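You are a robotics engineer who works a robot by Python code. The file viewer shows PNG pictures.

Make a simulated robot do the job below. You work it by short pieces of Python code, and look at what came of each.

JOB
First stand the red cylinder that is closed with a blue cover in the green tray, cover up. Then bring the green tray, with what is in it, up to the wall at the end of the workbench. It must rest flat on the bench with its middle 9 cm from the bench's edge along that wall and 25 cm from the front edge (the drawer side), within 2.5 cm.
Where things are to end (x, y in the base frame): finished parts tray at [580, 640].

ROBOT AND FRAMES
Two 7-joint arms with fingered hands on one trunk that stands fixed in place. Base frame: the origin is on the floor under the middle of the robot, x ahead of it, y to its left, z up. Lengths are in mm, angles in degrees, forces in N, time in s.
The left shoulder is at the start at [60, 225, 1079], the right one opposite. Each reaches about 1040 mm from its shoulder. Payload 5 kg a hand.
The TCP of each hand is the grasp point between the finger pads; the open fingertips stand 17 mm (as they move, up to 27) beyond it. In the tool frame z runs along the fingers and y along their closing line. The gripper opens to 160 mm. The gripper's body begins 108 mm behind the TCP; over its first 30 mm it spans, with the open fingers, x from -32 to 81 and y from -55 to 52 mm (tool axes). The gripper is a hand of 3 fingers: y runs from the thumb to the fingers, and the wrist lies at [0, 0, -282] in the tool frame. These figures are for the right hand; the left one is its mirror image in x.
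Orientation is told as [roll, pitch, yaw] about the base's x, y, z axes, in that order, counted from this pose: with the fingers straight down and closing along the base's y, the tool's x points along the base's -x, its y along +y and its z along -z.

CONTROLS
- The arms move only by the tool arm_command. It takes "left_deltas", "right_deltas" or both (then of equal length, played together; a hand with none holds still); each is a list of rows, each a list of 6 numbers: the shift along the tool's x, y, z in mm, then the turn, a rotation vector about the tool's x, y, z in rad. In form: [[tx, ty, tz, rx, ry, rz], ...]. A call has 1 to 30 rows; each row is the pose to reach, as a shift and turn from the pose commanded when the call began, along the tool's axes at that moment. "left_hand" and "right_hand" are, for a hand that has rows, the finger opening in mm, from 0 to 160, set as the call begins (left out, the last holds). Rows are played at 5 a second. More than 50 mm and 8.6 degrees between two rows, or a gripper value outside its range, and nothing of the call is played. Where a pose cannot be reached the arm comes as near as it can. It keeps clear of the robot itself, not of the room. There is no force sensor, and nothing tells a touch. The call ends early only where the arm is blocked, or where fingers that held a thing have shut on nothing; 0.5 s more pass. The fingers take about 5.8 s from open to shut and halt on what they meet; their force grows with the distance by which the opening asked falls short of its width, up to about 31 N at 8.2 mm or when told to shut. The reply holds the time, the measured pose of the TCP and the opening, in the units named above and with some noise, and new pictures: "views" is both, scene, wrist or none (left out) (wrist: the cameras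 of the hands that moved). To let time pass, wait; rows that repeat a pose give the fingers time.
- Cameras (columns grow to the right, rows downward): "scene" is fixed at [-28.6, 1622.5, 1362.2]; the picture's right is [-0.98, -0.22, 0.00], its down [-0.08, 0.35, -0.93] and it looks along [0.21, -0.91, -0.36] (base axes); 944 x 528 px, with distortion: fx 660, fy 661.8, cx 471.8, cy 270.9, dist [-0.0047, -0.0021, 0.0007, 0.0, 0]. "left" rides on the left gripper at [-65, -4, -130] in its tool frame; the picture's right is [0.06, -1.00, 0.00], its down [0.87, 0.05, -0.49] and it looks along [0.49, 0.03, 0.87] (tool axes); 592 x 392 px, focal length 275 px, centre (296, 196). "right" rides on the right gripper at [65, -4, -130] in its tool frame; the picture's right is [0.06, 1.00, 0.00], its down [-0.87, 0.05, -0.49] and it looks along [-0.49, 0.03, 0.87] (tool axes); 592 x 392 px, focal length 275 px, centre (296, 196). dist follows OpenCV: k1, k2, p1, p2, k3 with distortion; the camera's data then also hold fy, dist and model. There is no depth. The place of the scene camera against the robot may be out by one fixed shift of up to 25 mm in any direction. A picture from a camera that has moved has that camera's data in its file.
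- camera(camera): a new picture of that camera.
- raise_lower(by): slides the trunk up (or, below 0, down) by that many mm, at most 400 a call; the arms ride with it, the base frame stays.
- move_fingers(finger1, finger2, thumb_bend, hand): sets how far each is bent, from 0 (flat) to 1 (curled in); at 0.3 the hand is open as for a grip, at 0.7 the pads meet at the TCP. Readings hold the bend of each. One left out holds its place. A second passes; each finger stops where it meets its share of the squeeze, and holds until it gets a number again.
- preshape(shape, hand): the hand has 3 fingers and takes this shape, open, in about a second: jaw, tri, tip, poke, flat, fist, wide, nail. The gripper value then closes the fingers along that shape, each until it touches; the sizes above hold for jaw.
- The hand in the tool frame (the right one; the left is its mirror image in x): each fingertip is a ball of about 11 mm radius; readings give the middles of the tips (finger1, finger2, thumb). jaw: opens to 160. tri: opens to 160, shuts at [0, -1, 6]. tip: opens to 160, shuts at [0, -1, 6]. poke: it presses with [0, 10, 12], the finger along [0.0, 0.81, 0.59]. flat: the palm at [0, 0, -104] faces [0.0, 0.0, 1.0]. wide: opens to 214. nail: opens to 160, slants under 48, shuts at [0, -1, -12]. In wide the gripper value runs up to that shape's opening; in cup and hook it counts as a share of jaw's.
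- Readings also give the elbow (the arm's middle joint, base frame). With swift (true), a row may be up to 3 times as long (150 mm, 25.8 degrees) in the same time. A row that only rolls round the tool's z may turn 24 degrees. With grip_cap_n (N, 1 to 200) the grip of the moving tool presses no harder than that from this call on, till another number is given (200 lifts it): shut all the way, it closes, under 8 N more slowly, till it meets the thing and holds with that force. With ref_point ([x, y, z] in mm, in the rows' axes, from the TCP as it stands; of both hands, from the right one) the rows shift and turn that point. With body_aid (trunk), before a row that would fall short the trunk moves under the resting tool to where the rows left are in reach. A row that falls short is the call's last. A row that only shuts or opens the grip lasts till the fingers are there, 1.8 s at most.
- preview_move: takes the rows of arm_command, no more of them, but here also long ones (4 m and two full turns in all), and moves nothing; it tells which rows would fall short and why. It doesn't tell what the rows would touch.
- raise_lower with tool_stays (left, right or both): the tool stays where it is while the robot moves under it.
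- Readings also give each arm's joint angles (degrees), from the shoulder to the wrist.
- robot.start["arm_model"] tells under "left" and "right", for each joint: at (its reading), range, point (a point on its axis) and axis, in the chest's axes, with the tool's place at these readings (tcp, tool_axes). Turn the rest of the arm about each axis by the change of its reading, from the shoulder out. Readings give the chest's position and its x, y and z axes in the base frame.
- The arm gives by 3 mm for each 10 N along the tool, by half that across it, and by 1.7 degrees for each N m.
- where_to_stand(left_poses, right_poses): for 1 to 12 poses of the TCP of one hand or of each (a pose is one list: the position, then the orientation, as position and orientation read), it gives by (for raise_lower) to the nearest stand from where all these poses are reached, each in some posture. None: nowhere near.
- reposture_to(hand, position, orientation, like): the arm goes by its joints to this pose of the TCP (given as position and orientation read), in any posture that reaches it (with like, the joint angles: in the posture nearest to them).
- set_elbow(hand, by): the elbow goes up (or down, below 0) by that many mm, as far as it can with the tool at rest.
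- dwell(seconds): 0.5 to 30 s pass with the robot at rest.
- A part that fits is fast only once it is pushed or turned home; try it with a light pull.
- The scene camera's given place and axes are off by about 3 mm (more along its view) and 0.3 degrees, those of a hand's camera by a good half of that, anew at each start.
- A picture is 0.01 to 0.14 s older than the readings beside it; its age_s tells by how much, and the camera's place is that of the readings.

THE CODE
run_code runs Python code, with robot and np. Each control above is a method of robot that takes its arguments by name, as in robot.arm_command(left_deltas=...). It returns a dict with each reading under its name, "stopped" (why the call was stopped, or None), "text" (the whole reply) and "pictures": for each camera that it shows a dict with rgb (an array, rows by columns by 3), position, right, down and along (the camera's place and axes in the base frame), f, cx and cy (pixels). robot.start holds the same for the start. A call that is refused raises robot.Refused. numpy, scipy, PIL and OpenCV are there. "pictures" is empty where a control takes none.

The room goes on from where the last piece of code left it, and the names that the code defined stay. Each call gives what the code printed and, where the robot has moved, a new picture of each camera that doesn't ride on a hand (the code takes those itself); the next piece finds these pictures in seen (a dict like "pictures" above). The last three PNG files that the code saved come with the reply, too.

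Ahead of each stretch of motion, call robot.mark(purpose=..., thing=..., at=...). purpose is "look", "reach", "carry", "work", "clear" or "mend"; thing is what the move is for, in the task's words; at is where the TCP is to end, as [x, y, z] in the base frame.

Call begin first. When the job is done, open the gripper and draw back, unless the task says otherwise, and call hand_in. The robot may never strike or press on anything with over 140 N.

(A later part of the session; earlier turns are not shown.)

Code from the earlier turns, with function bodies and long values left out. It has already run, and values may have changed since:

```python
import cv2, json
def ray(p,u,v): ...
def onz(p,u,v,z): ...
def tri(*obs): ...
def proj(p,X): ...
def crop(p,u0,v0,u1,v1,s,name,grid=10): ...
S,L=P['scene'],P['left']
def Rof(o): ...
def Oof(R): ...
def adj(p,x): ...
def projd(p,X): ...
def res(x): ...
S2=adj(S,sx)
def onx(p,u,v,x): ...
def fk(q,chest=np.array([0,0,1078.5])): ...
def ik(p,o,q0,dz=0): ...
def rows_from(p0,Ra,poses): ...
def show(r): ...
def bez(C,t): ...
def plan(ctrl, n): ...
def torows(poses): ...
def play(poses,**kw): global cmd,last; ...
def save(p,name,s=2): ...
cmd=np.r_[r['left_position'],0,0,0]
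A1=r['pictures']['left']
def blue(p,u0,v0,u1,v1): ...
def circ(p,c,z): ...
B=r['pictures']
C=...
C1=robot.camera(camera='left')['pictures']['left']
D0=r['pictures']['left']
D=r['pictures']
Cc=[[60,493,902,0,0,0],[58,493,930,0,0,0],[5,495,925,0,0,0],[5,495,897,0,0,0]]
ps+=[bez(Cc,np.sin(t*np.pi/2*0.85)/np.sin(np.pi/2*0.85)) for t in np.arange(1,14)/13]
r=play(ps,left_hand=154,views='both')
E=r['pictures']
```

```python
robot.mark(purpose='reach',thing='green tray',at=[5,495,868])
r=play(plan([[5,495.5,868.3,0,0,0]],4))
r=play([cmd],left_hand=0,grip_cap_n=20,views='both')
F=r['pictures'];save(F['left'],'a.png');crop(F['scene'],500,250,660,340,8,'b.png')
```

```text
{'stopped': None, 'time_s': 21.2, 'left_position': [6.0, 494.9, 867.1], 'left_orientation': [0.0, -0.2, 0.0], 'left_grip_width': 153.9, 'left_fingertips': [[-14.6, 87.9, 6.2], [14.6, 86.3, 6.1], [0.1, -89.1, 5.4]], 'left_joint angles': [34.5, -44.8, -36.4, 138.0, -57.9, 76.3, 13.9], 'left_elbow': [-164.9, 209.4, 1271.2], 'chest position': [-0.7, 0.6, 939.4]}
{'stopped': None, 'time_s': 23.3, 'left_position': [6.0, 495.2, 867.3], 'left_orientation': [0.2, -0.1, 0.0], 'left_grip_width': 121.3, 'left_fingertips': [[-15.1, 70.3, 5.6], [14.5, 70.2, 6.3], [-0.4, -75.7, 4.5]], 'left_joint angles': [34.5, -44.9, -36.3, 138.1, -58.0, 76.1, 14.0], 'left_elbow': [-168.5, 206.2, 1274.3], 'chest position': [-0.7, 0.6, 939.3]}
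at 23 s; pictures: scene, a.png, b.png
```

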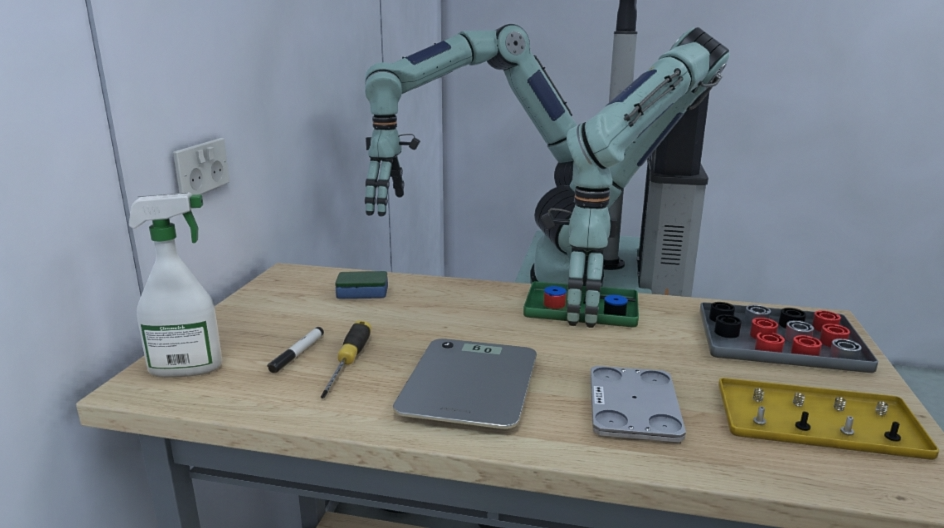

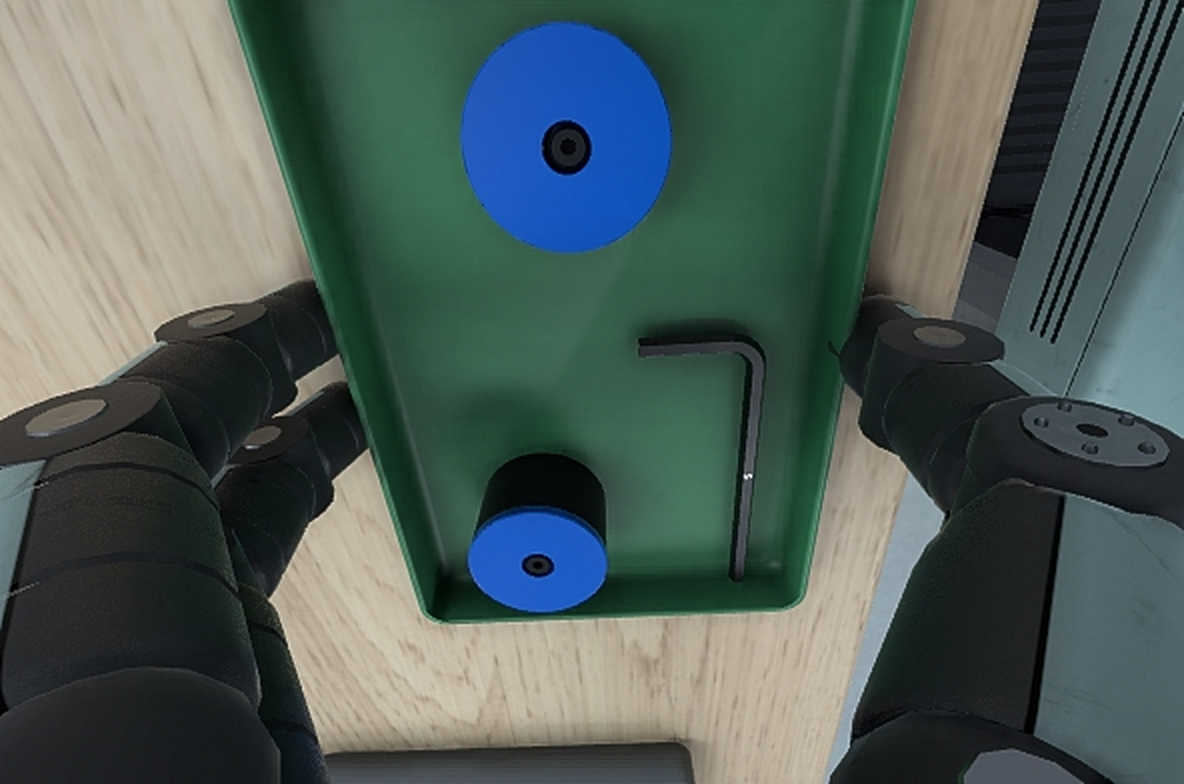

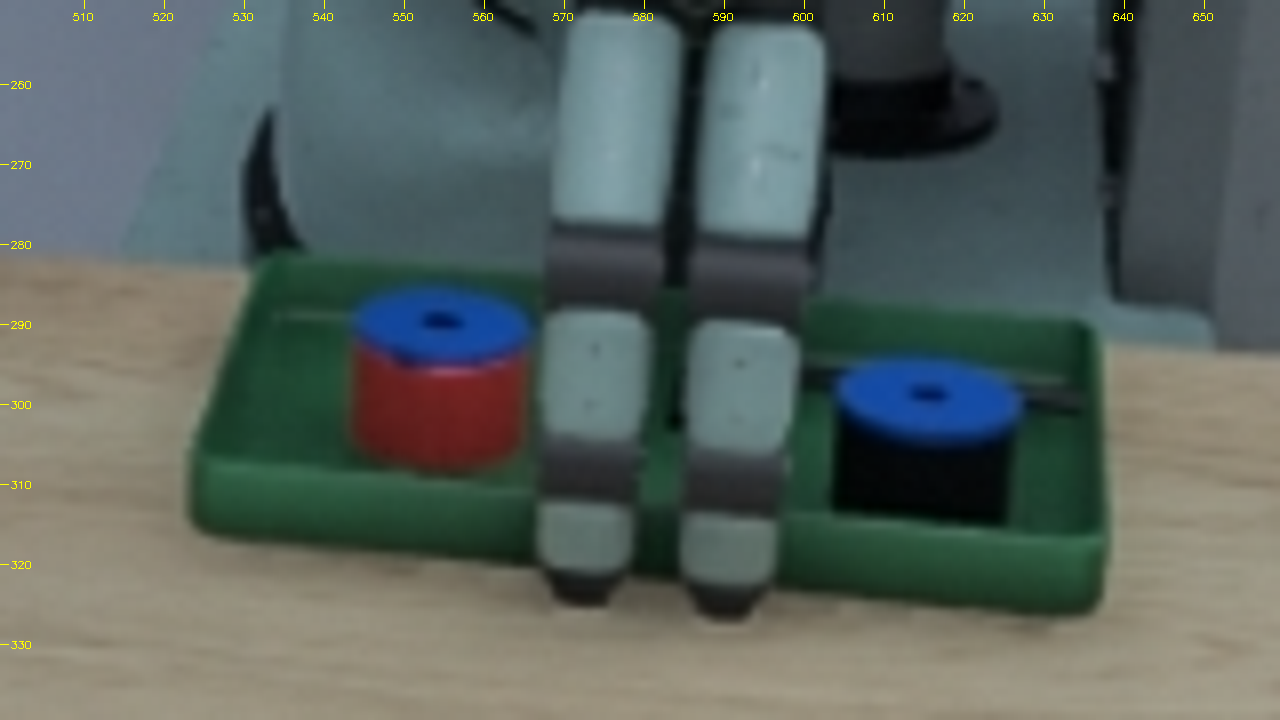

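```python
robot.mark(purpose='carry',thing='green tray',at=[581,644,868])
r=play(plan([[5,495.5,895,0,0,0],[14,499,915,0,0,0]],6),views='both')
G=r['pictures'];save(G['left'],'a.png');crop(G['scene'],490,230,660,340,7,'b.png')
```

```text
{'stopped': None, 'time_s': 24.9, 'left_position': [15.0, 497.5, 914.5], 'left_orientation': [0.1, -0.1, 0.0], 'left_grip_width': 121.3, 'left_fingertips': [[-15.1, 70.3, 5.6], [14.5, 70.2, 6.3], [-0.4, -75.7, 4.5]], 'left_joint angles': [35.7, -45.6, -30.1, 132.5, -57.0, 85.6, 9.7], 'left_elbow': [-166.8, 202.1, 1273.4], 'chest position': [-0.2, -0.1, 939.0]}
at 25 s; pictures: scene, a.png, b.png
```

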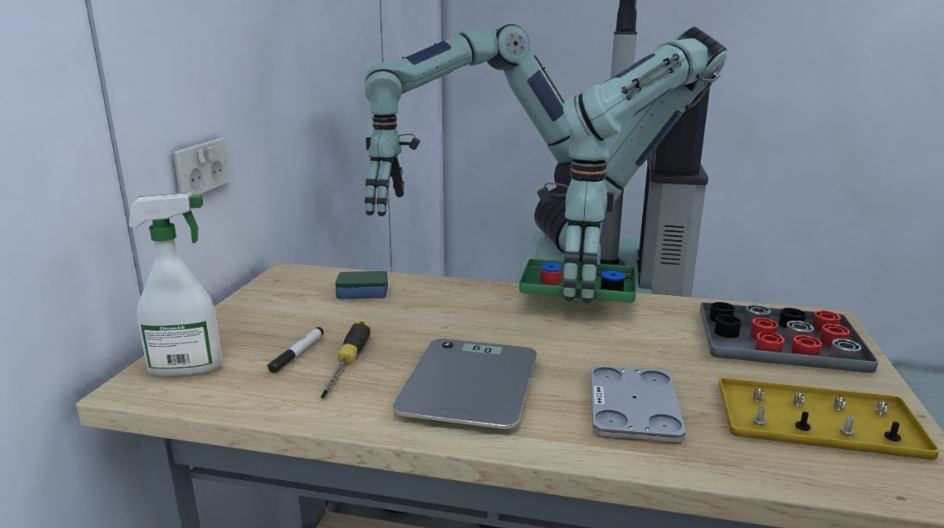

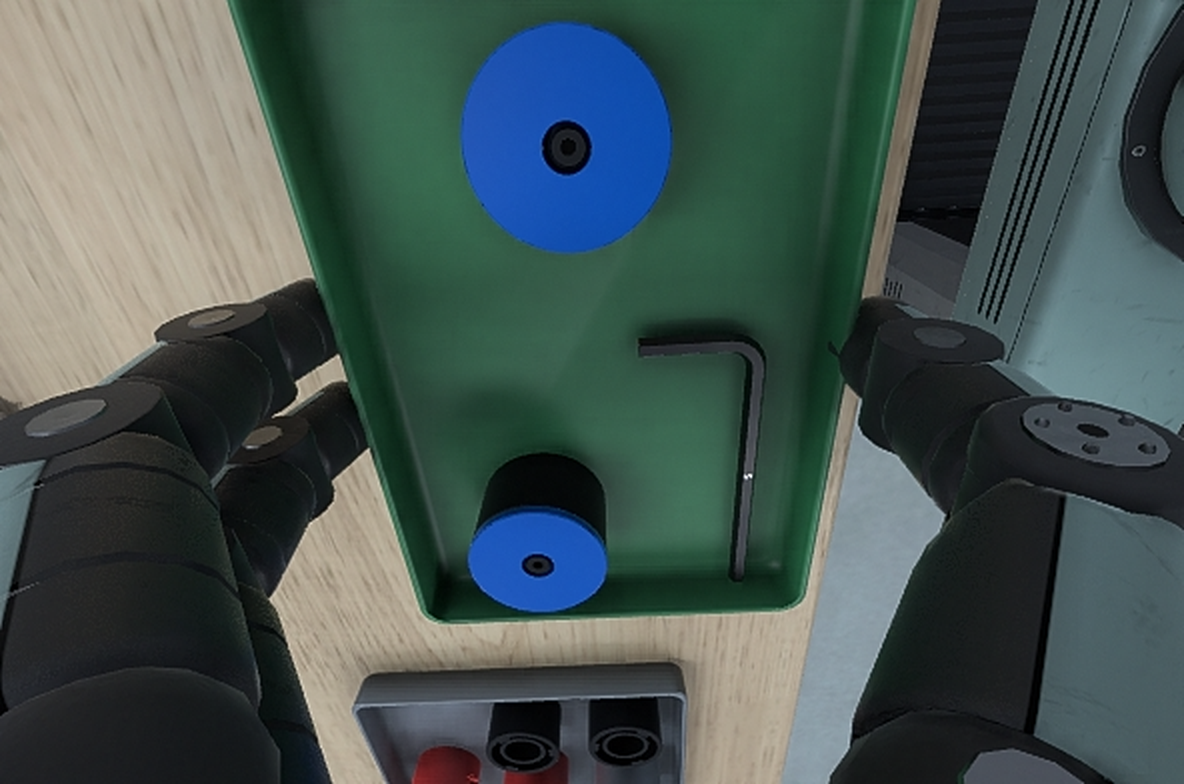

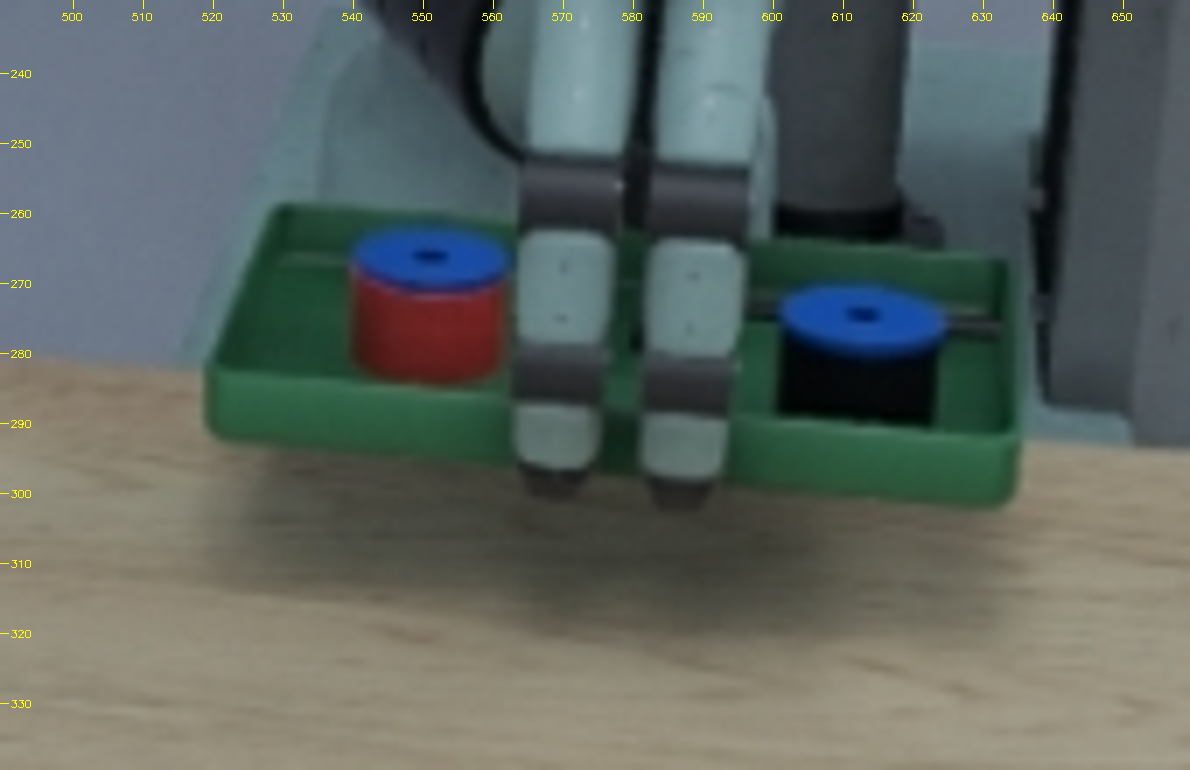

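```python
ps=plan([[90,540,960,0,0,-10],[380,630,955,0,0,-88],[570,644,965,0,0,-90],[577,644,915,0,0,-90]],28)
for p in ps[::3]:
    c=np.array([p[:3]+Rof(p[3:])@[a,b,17] for a in(-103,97) for b in(-65,65)])
    print(p.round(0),c.min(0).round(0),c.max(0).round(0))
pv=robot.preview_move(left_deltas=torows(ps+[np.array([581,644,867,0,0,-90])]))['text'];print(pv)
if 'fall short' not in pv:
    robot.mark(purpose='carry',thing='green tray',at=[581,644,868])
    r=play(ps,views='both');H=r['pictures'];save(H['left'],'a.png');crop(H['scene'],110,90,400,380,4,'b.png',20)
```

```text
[ 16. 500. 916.   0.   0.  -0.] [-82. 434. 899.] [119. 565. 899.]
[ 39. 511. 926.   0.   0.  -4.] [-62. 438. 909.] [147. 583. 909.]
[ 91. 531. 937.   0.   0. -15.] [-19. 442. 920.] [207. 619. 920.]
[167. 556. 946.   0.   0. -30.] [ 50. 448. 929.] [288. 661. 929.]
[257. 582. 952.   0.   0. -48.] [144. 462. 935.] [374. 698. 935.]
[354. 606. 954.   0.   0. -65.] [254. 485. 937.] [456. 721. 937.]
[445. 625. 952.   0.   0. -78.] [362. 511. 935.] [529. 733. 935.]
[520. 638. 945.   0.   0. -87.] [450. 531. 928.] [591. 738. 928.]
[567. 643. 929.   0.   0. -90.] [502. 540. 912.] [633. 741. 912.]
[577. 644. 915.   0.   0. -90.] [512. 541. 898.] [642. 741. 898.]
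every row is in reach
left fingertips at the last pose, as now bent (base frame): [[651.0, 628.0, 860.0], [651.0, 658.0, 860.0], [505.0, 643.0, 861.0]]
{'stopped': None, 'time_s': 31.0, 'left_position': [577.9, 644.7, 913.5], 'left_orientation': [0.1, -0.3, -89.9], 'left_grip_width': 121.3, 'left_fingertips': [[-15.1, 70.3, 5.6], [14.5, 70.2, 6.3], [-0.4, -75.7, 4.5]], 'left_joint angles': [18.5, 34.8, -25.6, 51.6, -32.3, 100.8, -69.5], 'left_elbow': [297.8, 421.2, 1193.9], 'chest position': [-0.2, 0.0, 938.8]}
at 31 s; pictures: scene, a.png, b.png
```

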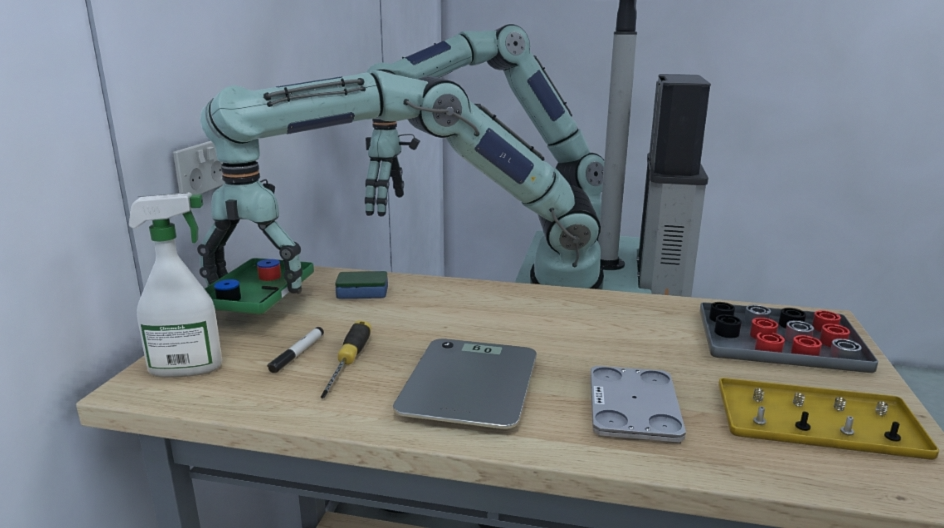

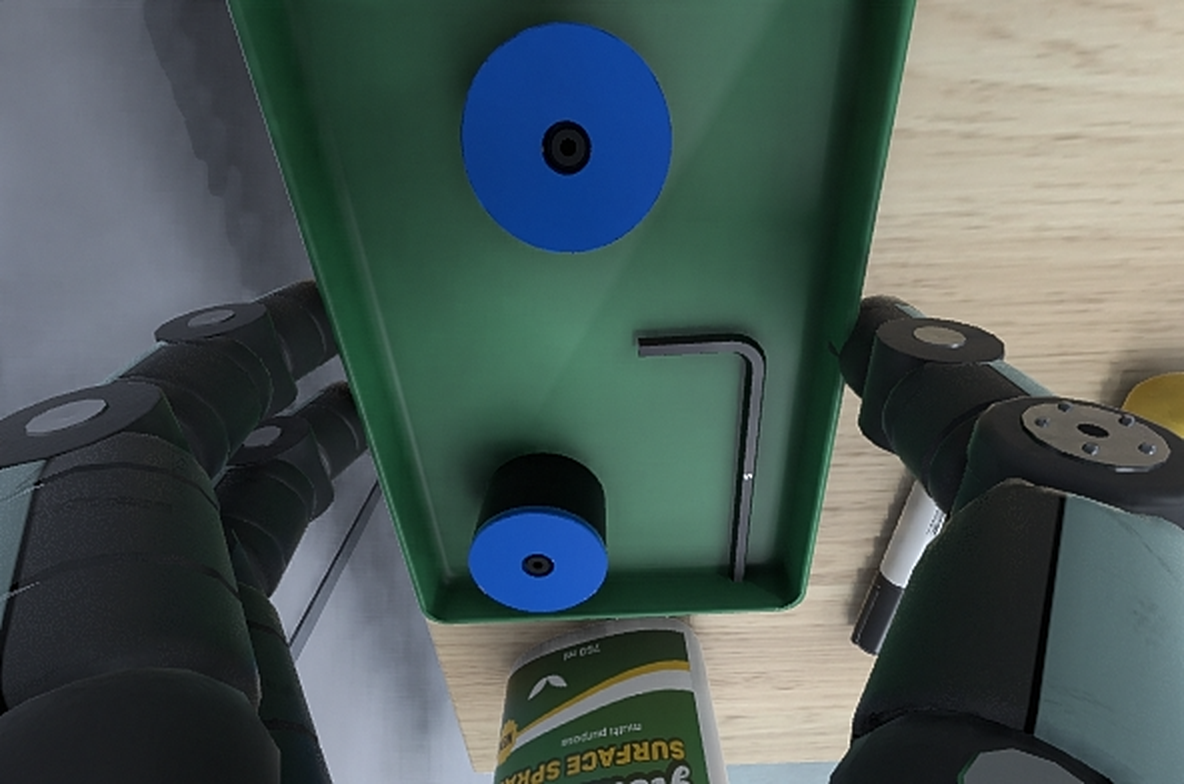

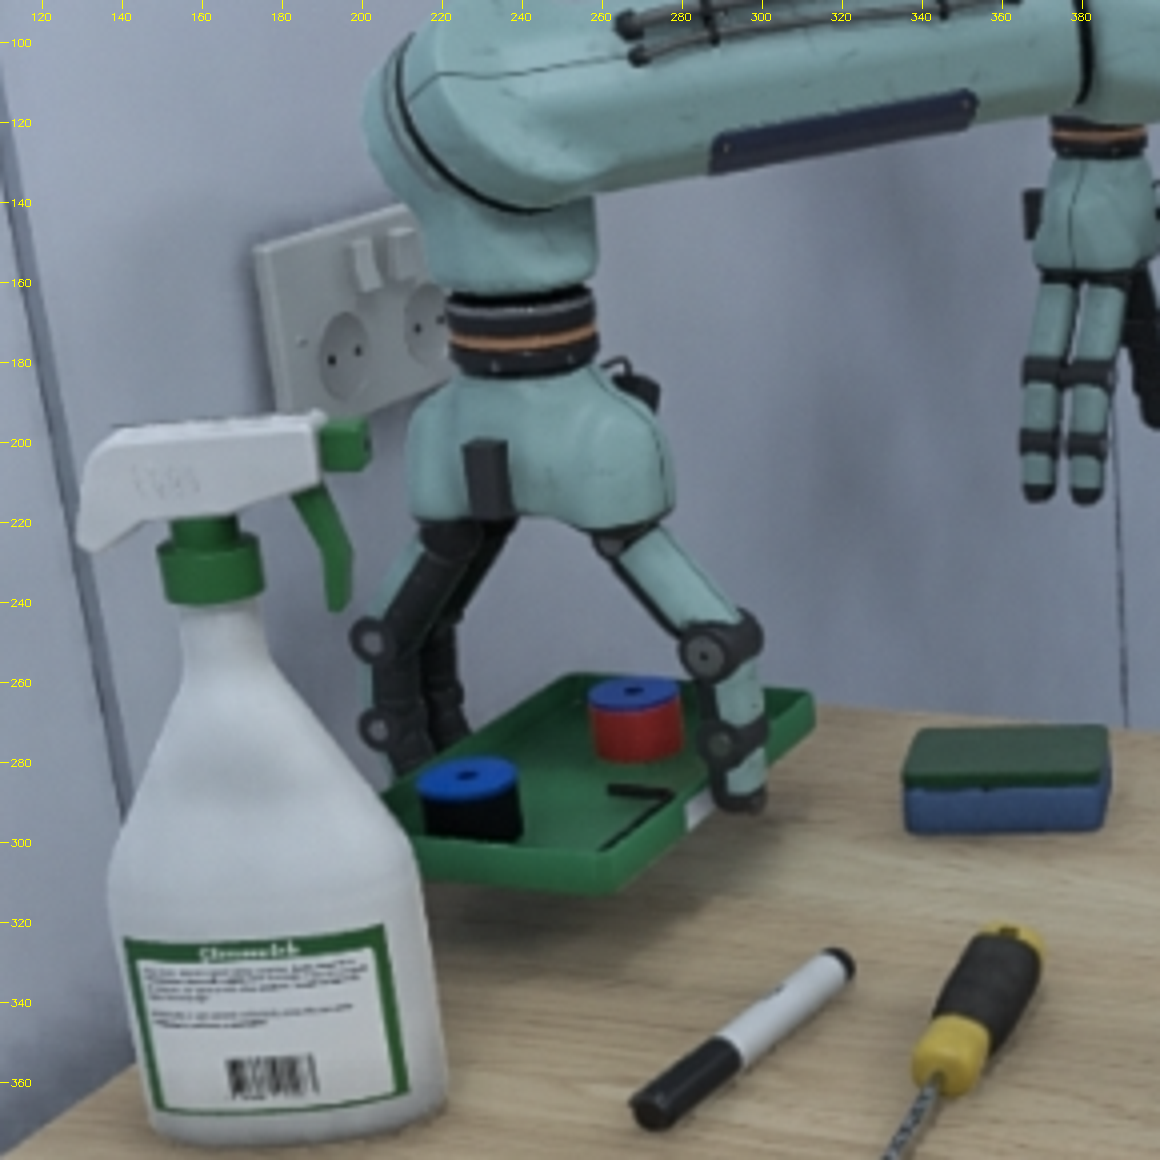

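```python
Hl=H['left']
print('edge',onz(Hl,214.5,313,850).round(1),onz(Hl,235.5,385,850).round(1))
def vline(p,u,v):
    o,d=ray(p,u,v);return o[:2],d[:2]
for a,b in[((188.5,243.5),(124,214)),((146,328),(110,120))]:
    o1,d1=vline(Hl,*a);o2,d2=vline(S2,*( (126,214) if b[0]==124 else (140,290)))
    t=np.linalg.solve(np.c_[d1,-d2],o2-o1);print('wall seam',(o1+t[0]*d1).round(1))
X=np.array([onz(Hl,u,v,868+46.2)[:2] for u,v in[(114,0),(457.5,0),(402,304),(211.5,312)]]);print(X.round(1))
```

```text
edge [673.6 823.6 850. ] [675.4 965.4 850. ]
wall seam [707.5 772.8]
wall seam [706.7 775. ]
[[641.1 561.4]
 [509.6 569.5]
 [509.2 740.9]
 [641.7 741.3]]
at 31 s; pictures: none, as the robot has not moved
```

```python
robot.mark(purpose='carry',thing='green tray',at=[583,644,867])
r=play(plan([[582.5,644,895,0,0,-90],[582.5,644,867.8,0,0,-90]],8),views='wrist')
I0=r['pictures']['left']
if not r['stopped'] and r['left_position'][2]<869.5:
    robot.mark(purpose='clear',thing='green tray',at=[583,644,867])
    r=play([cmd],left_hand=148,views='both');I=r['pictures'];save(I['left'],'a.png');crop(I['scene'],160,200,360,360,6,'b.png',20)
```

```text
{'stopped': None, 'time_s': 33.1, 'left_position': [582.6, 643.2, 867.1], 'left_orientation': [0.1, -0.2, -89.9], 'left_grip_width': 121.2, 'left_fingertips': [[-15.1, 70.3, 5.6], [14.5, 70.2, 6.3], [-0.4, -75.7, 4.5]], 'left_joint angles': [19.4, 36.0, -24.6, 56.5, -28.8, 92.4, -65.4], 'left_elbow': [305.2, 425.8, 1187.9], 'chest position': [-0.2, 0.0, 938.8]}
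{'stopped': None, 'time_s': 34.6, 'left_position': [583.5, 643.0, 866.9], 'left_orientation': [0.0, -0.2, -89.9], 'left_grip_width': 145.9, 'left_fingertips': [[-14.5, 84.7, 5.5], [15.6, 85.9, 6.5], [0.5, -86.9, 3.8]], 'left_joint angles': [19.4, 36.1, -24.6, 56.4, -28.8, 92.5, -65.5], 'left_elbow': [304.2, 425.2, 1190.1], 'chest position': [-0.2, 0.0, 938.8]}
at 35 s; pictures: scene, a.png, b.png
```

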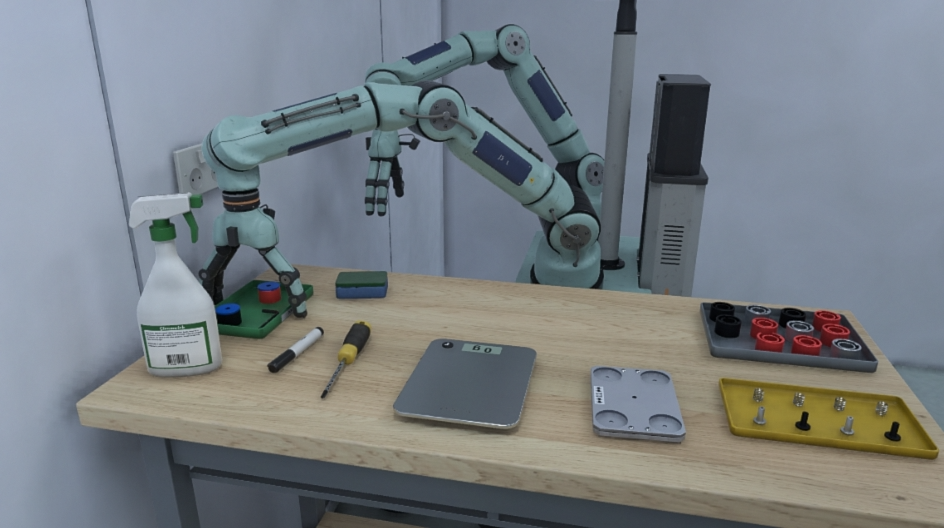

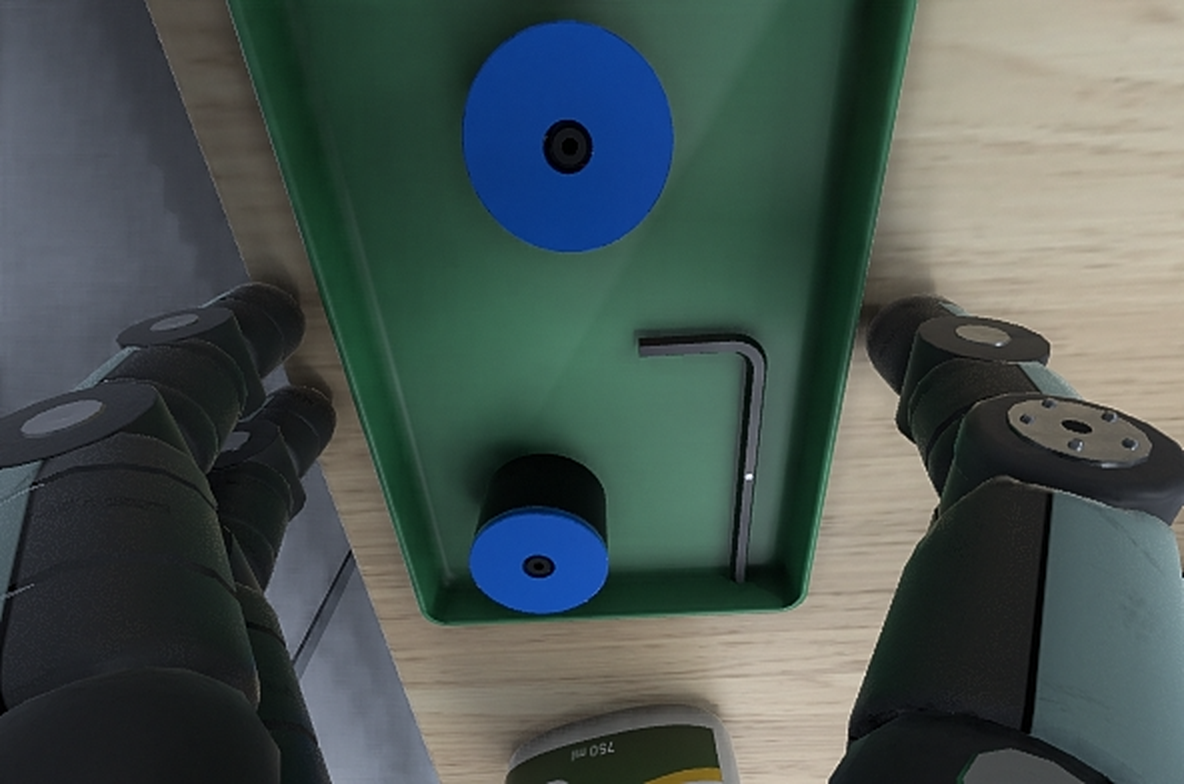

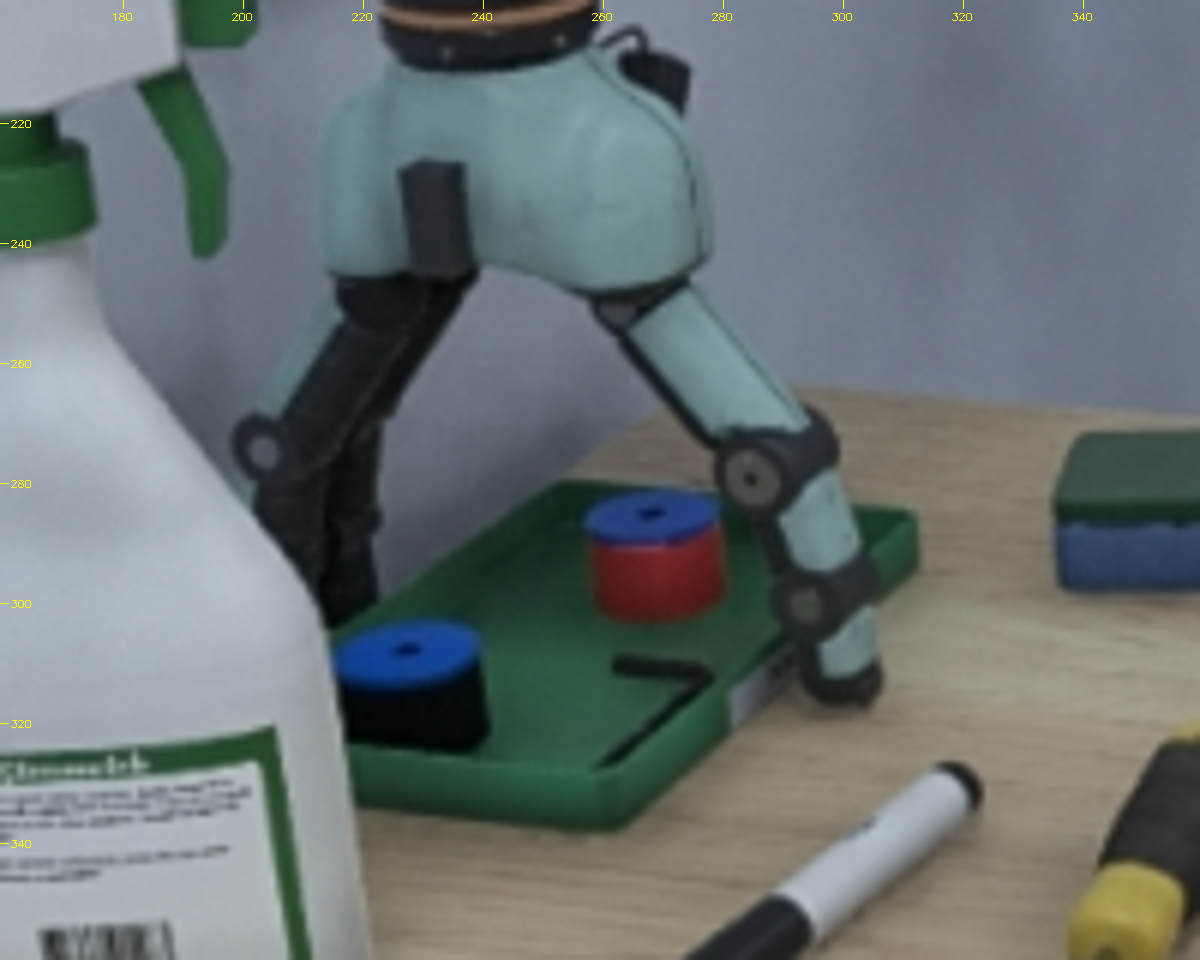

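```python
robot.mark(purpose='clear',thing='green tray',at=[520,550,1020])
r=play(plan([[582.5,644,945,0,0,-90],[580,635,1000,0,0,-90],[520,550,1020,0,0,-90]],12),views='both')
J=r['pictures'];save(J['left'],'a.png');crop(J['scene'],160,200,360,360,6,'b.png',20)
Jl=J['left'];a=Jl['rgb'].astype(int)
m=((a[...,1]-a[...,0]>18)&(a[...,1]-a[...,2]>5)).astype(np.uint8)
n,lab=cv2.connectedComponents(m);u,v=proj(Jl,[590,640,853]).round().astype(int)
vv,uu=np.nonzero(lab==lab[v,u]);hull=cv2.convexHull(np.c_[uu,vv])[:,0]
X=np.array([onz(Jl,u,v,868)[:2] for u,v in hull],np.float32);print(cv2.minAreaRect(X))
```

```text
{'stopped': None, 'time_s': 37.3, 'left_position': [520.2, 548.7, 1019.4], 'left_orientation': [0.0, -0.1, -89.9], 'left_grip_width': 146.0, 'left_fingertips': [[-14.5, 84.7, 5.5], [15.6, 85.9, 6.5], [0.5, -86.9, 3.8]], 'left_joint angles': [2.9, 17.1, -26.7, 68.0, -43.1, 105.2, -61.3], 'left_elbow': [211.8, 376.1, 1278.0], 'chest position': [-0.2, -0.1, 938.8]}
((582.7314453125, 640.1368408203125), (131.2517852783203, 202.52442932128906), 0.05030643194913864)
at 37 s; pictures: scene, a.png, b.png
```

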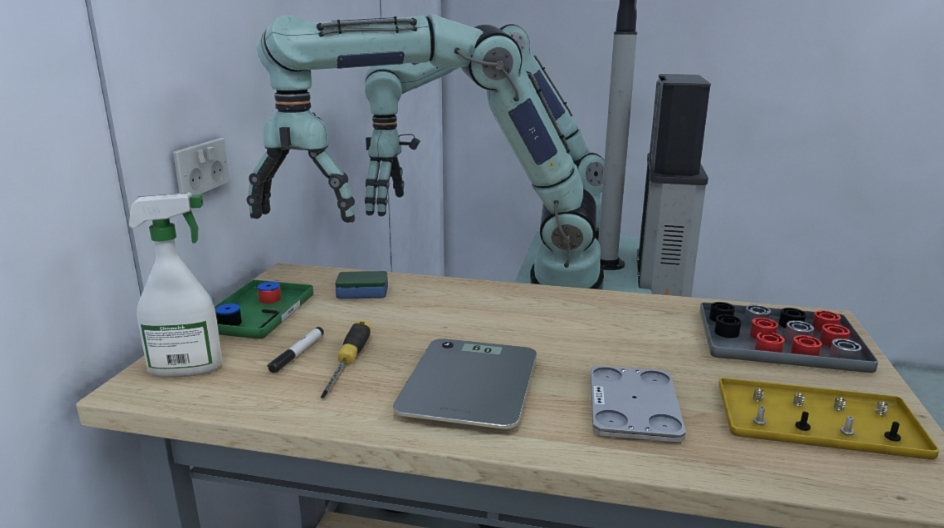

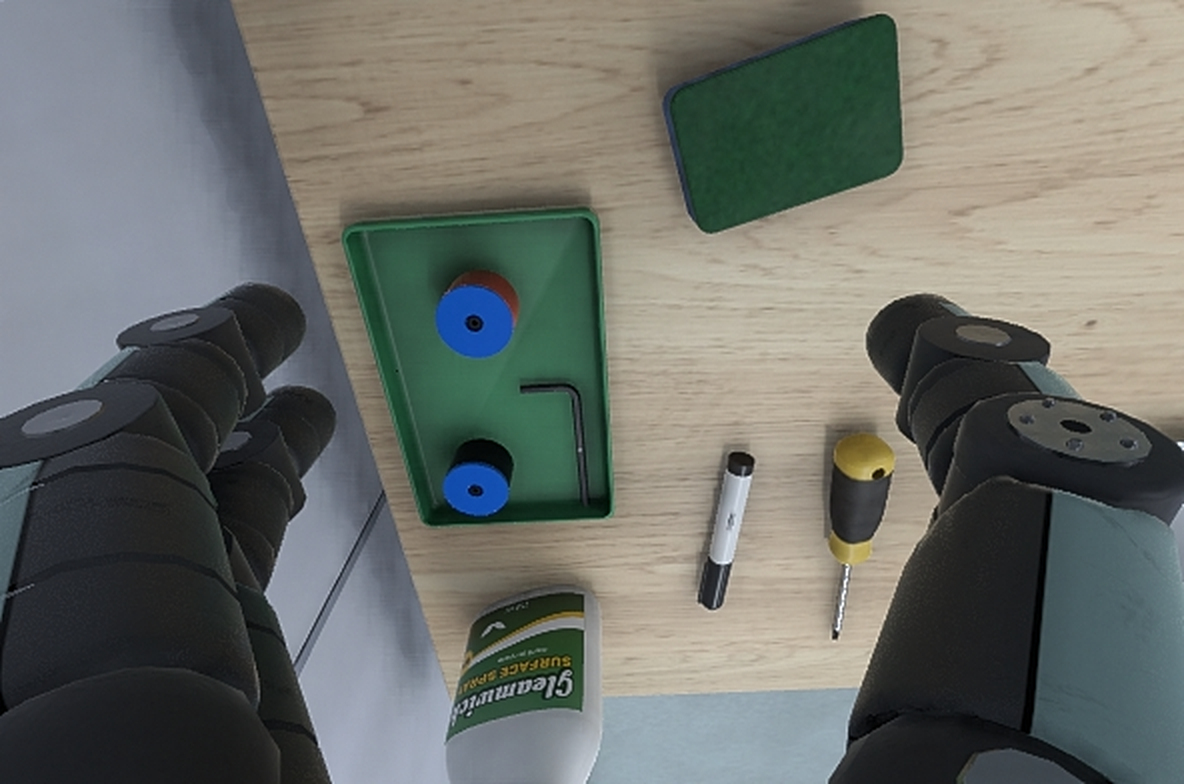

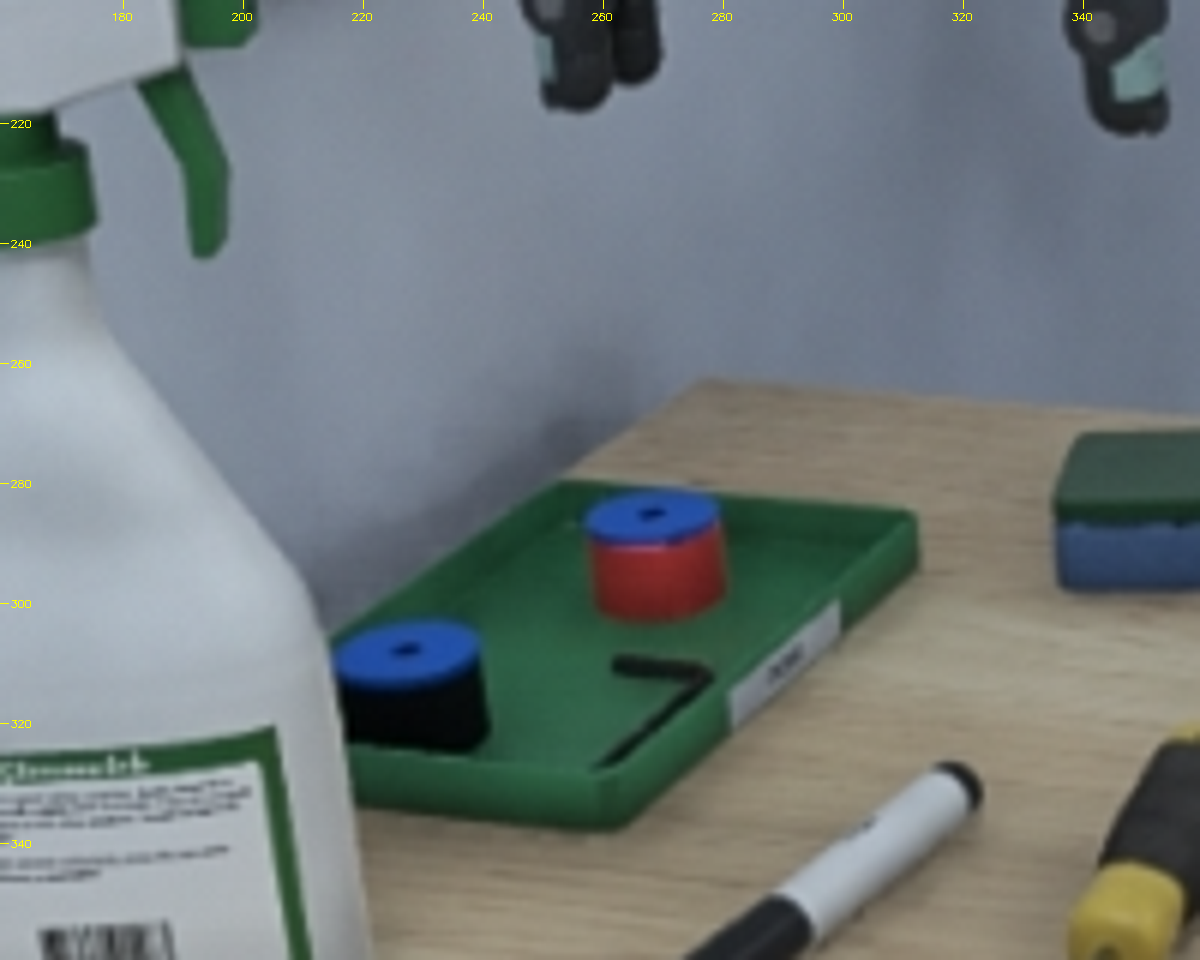

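Request:
hand_in()

```text
Handed in.
```

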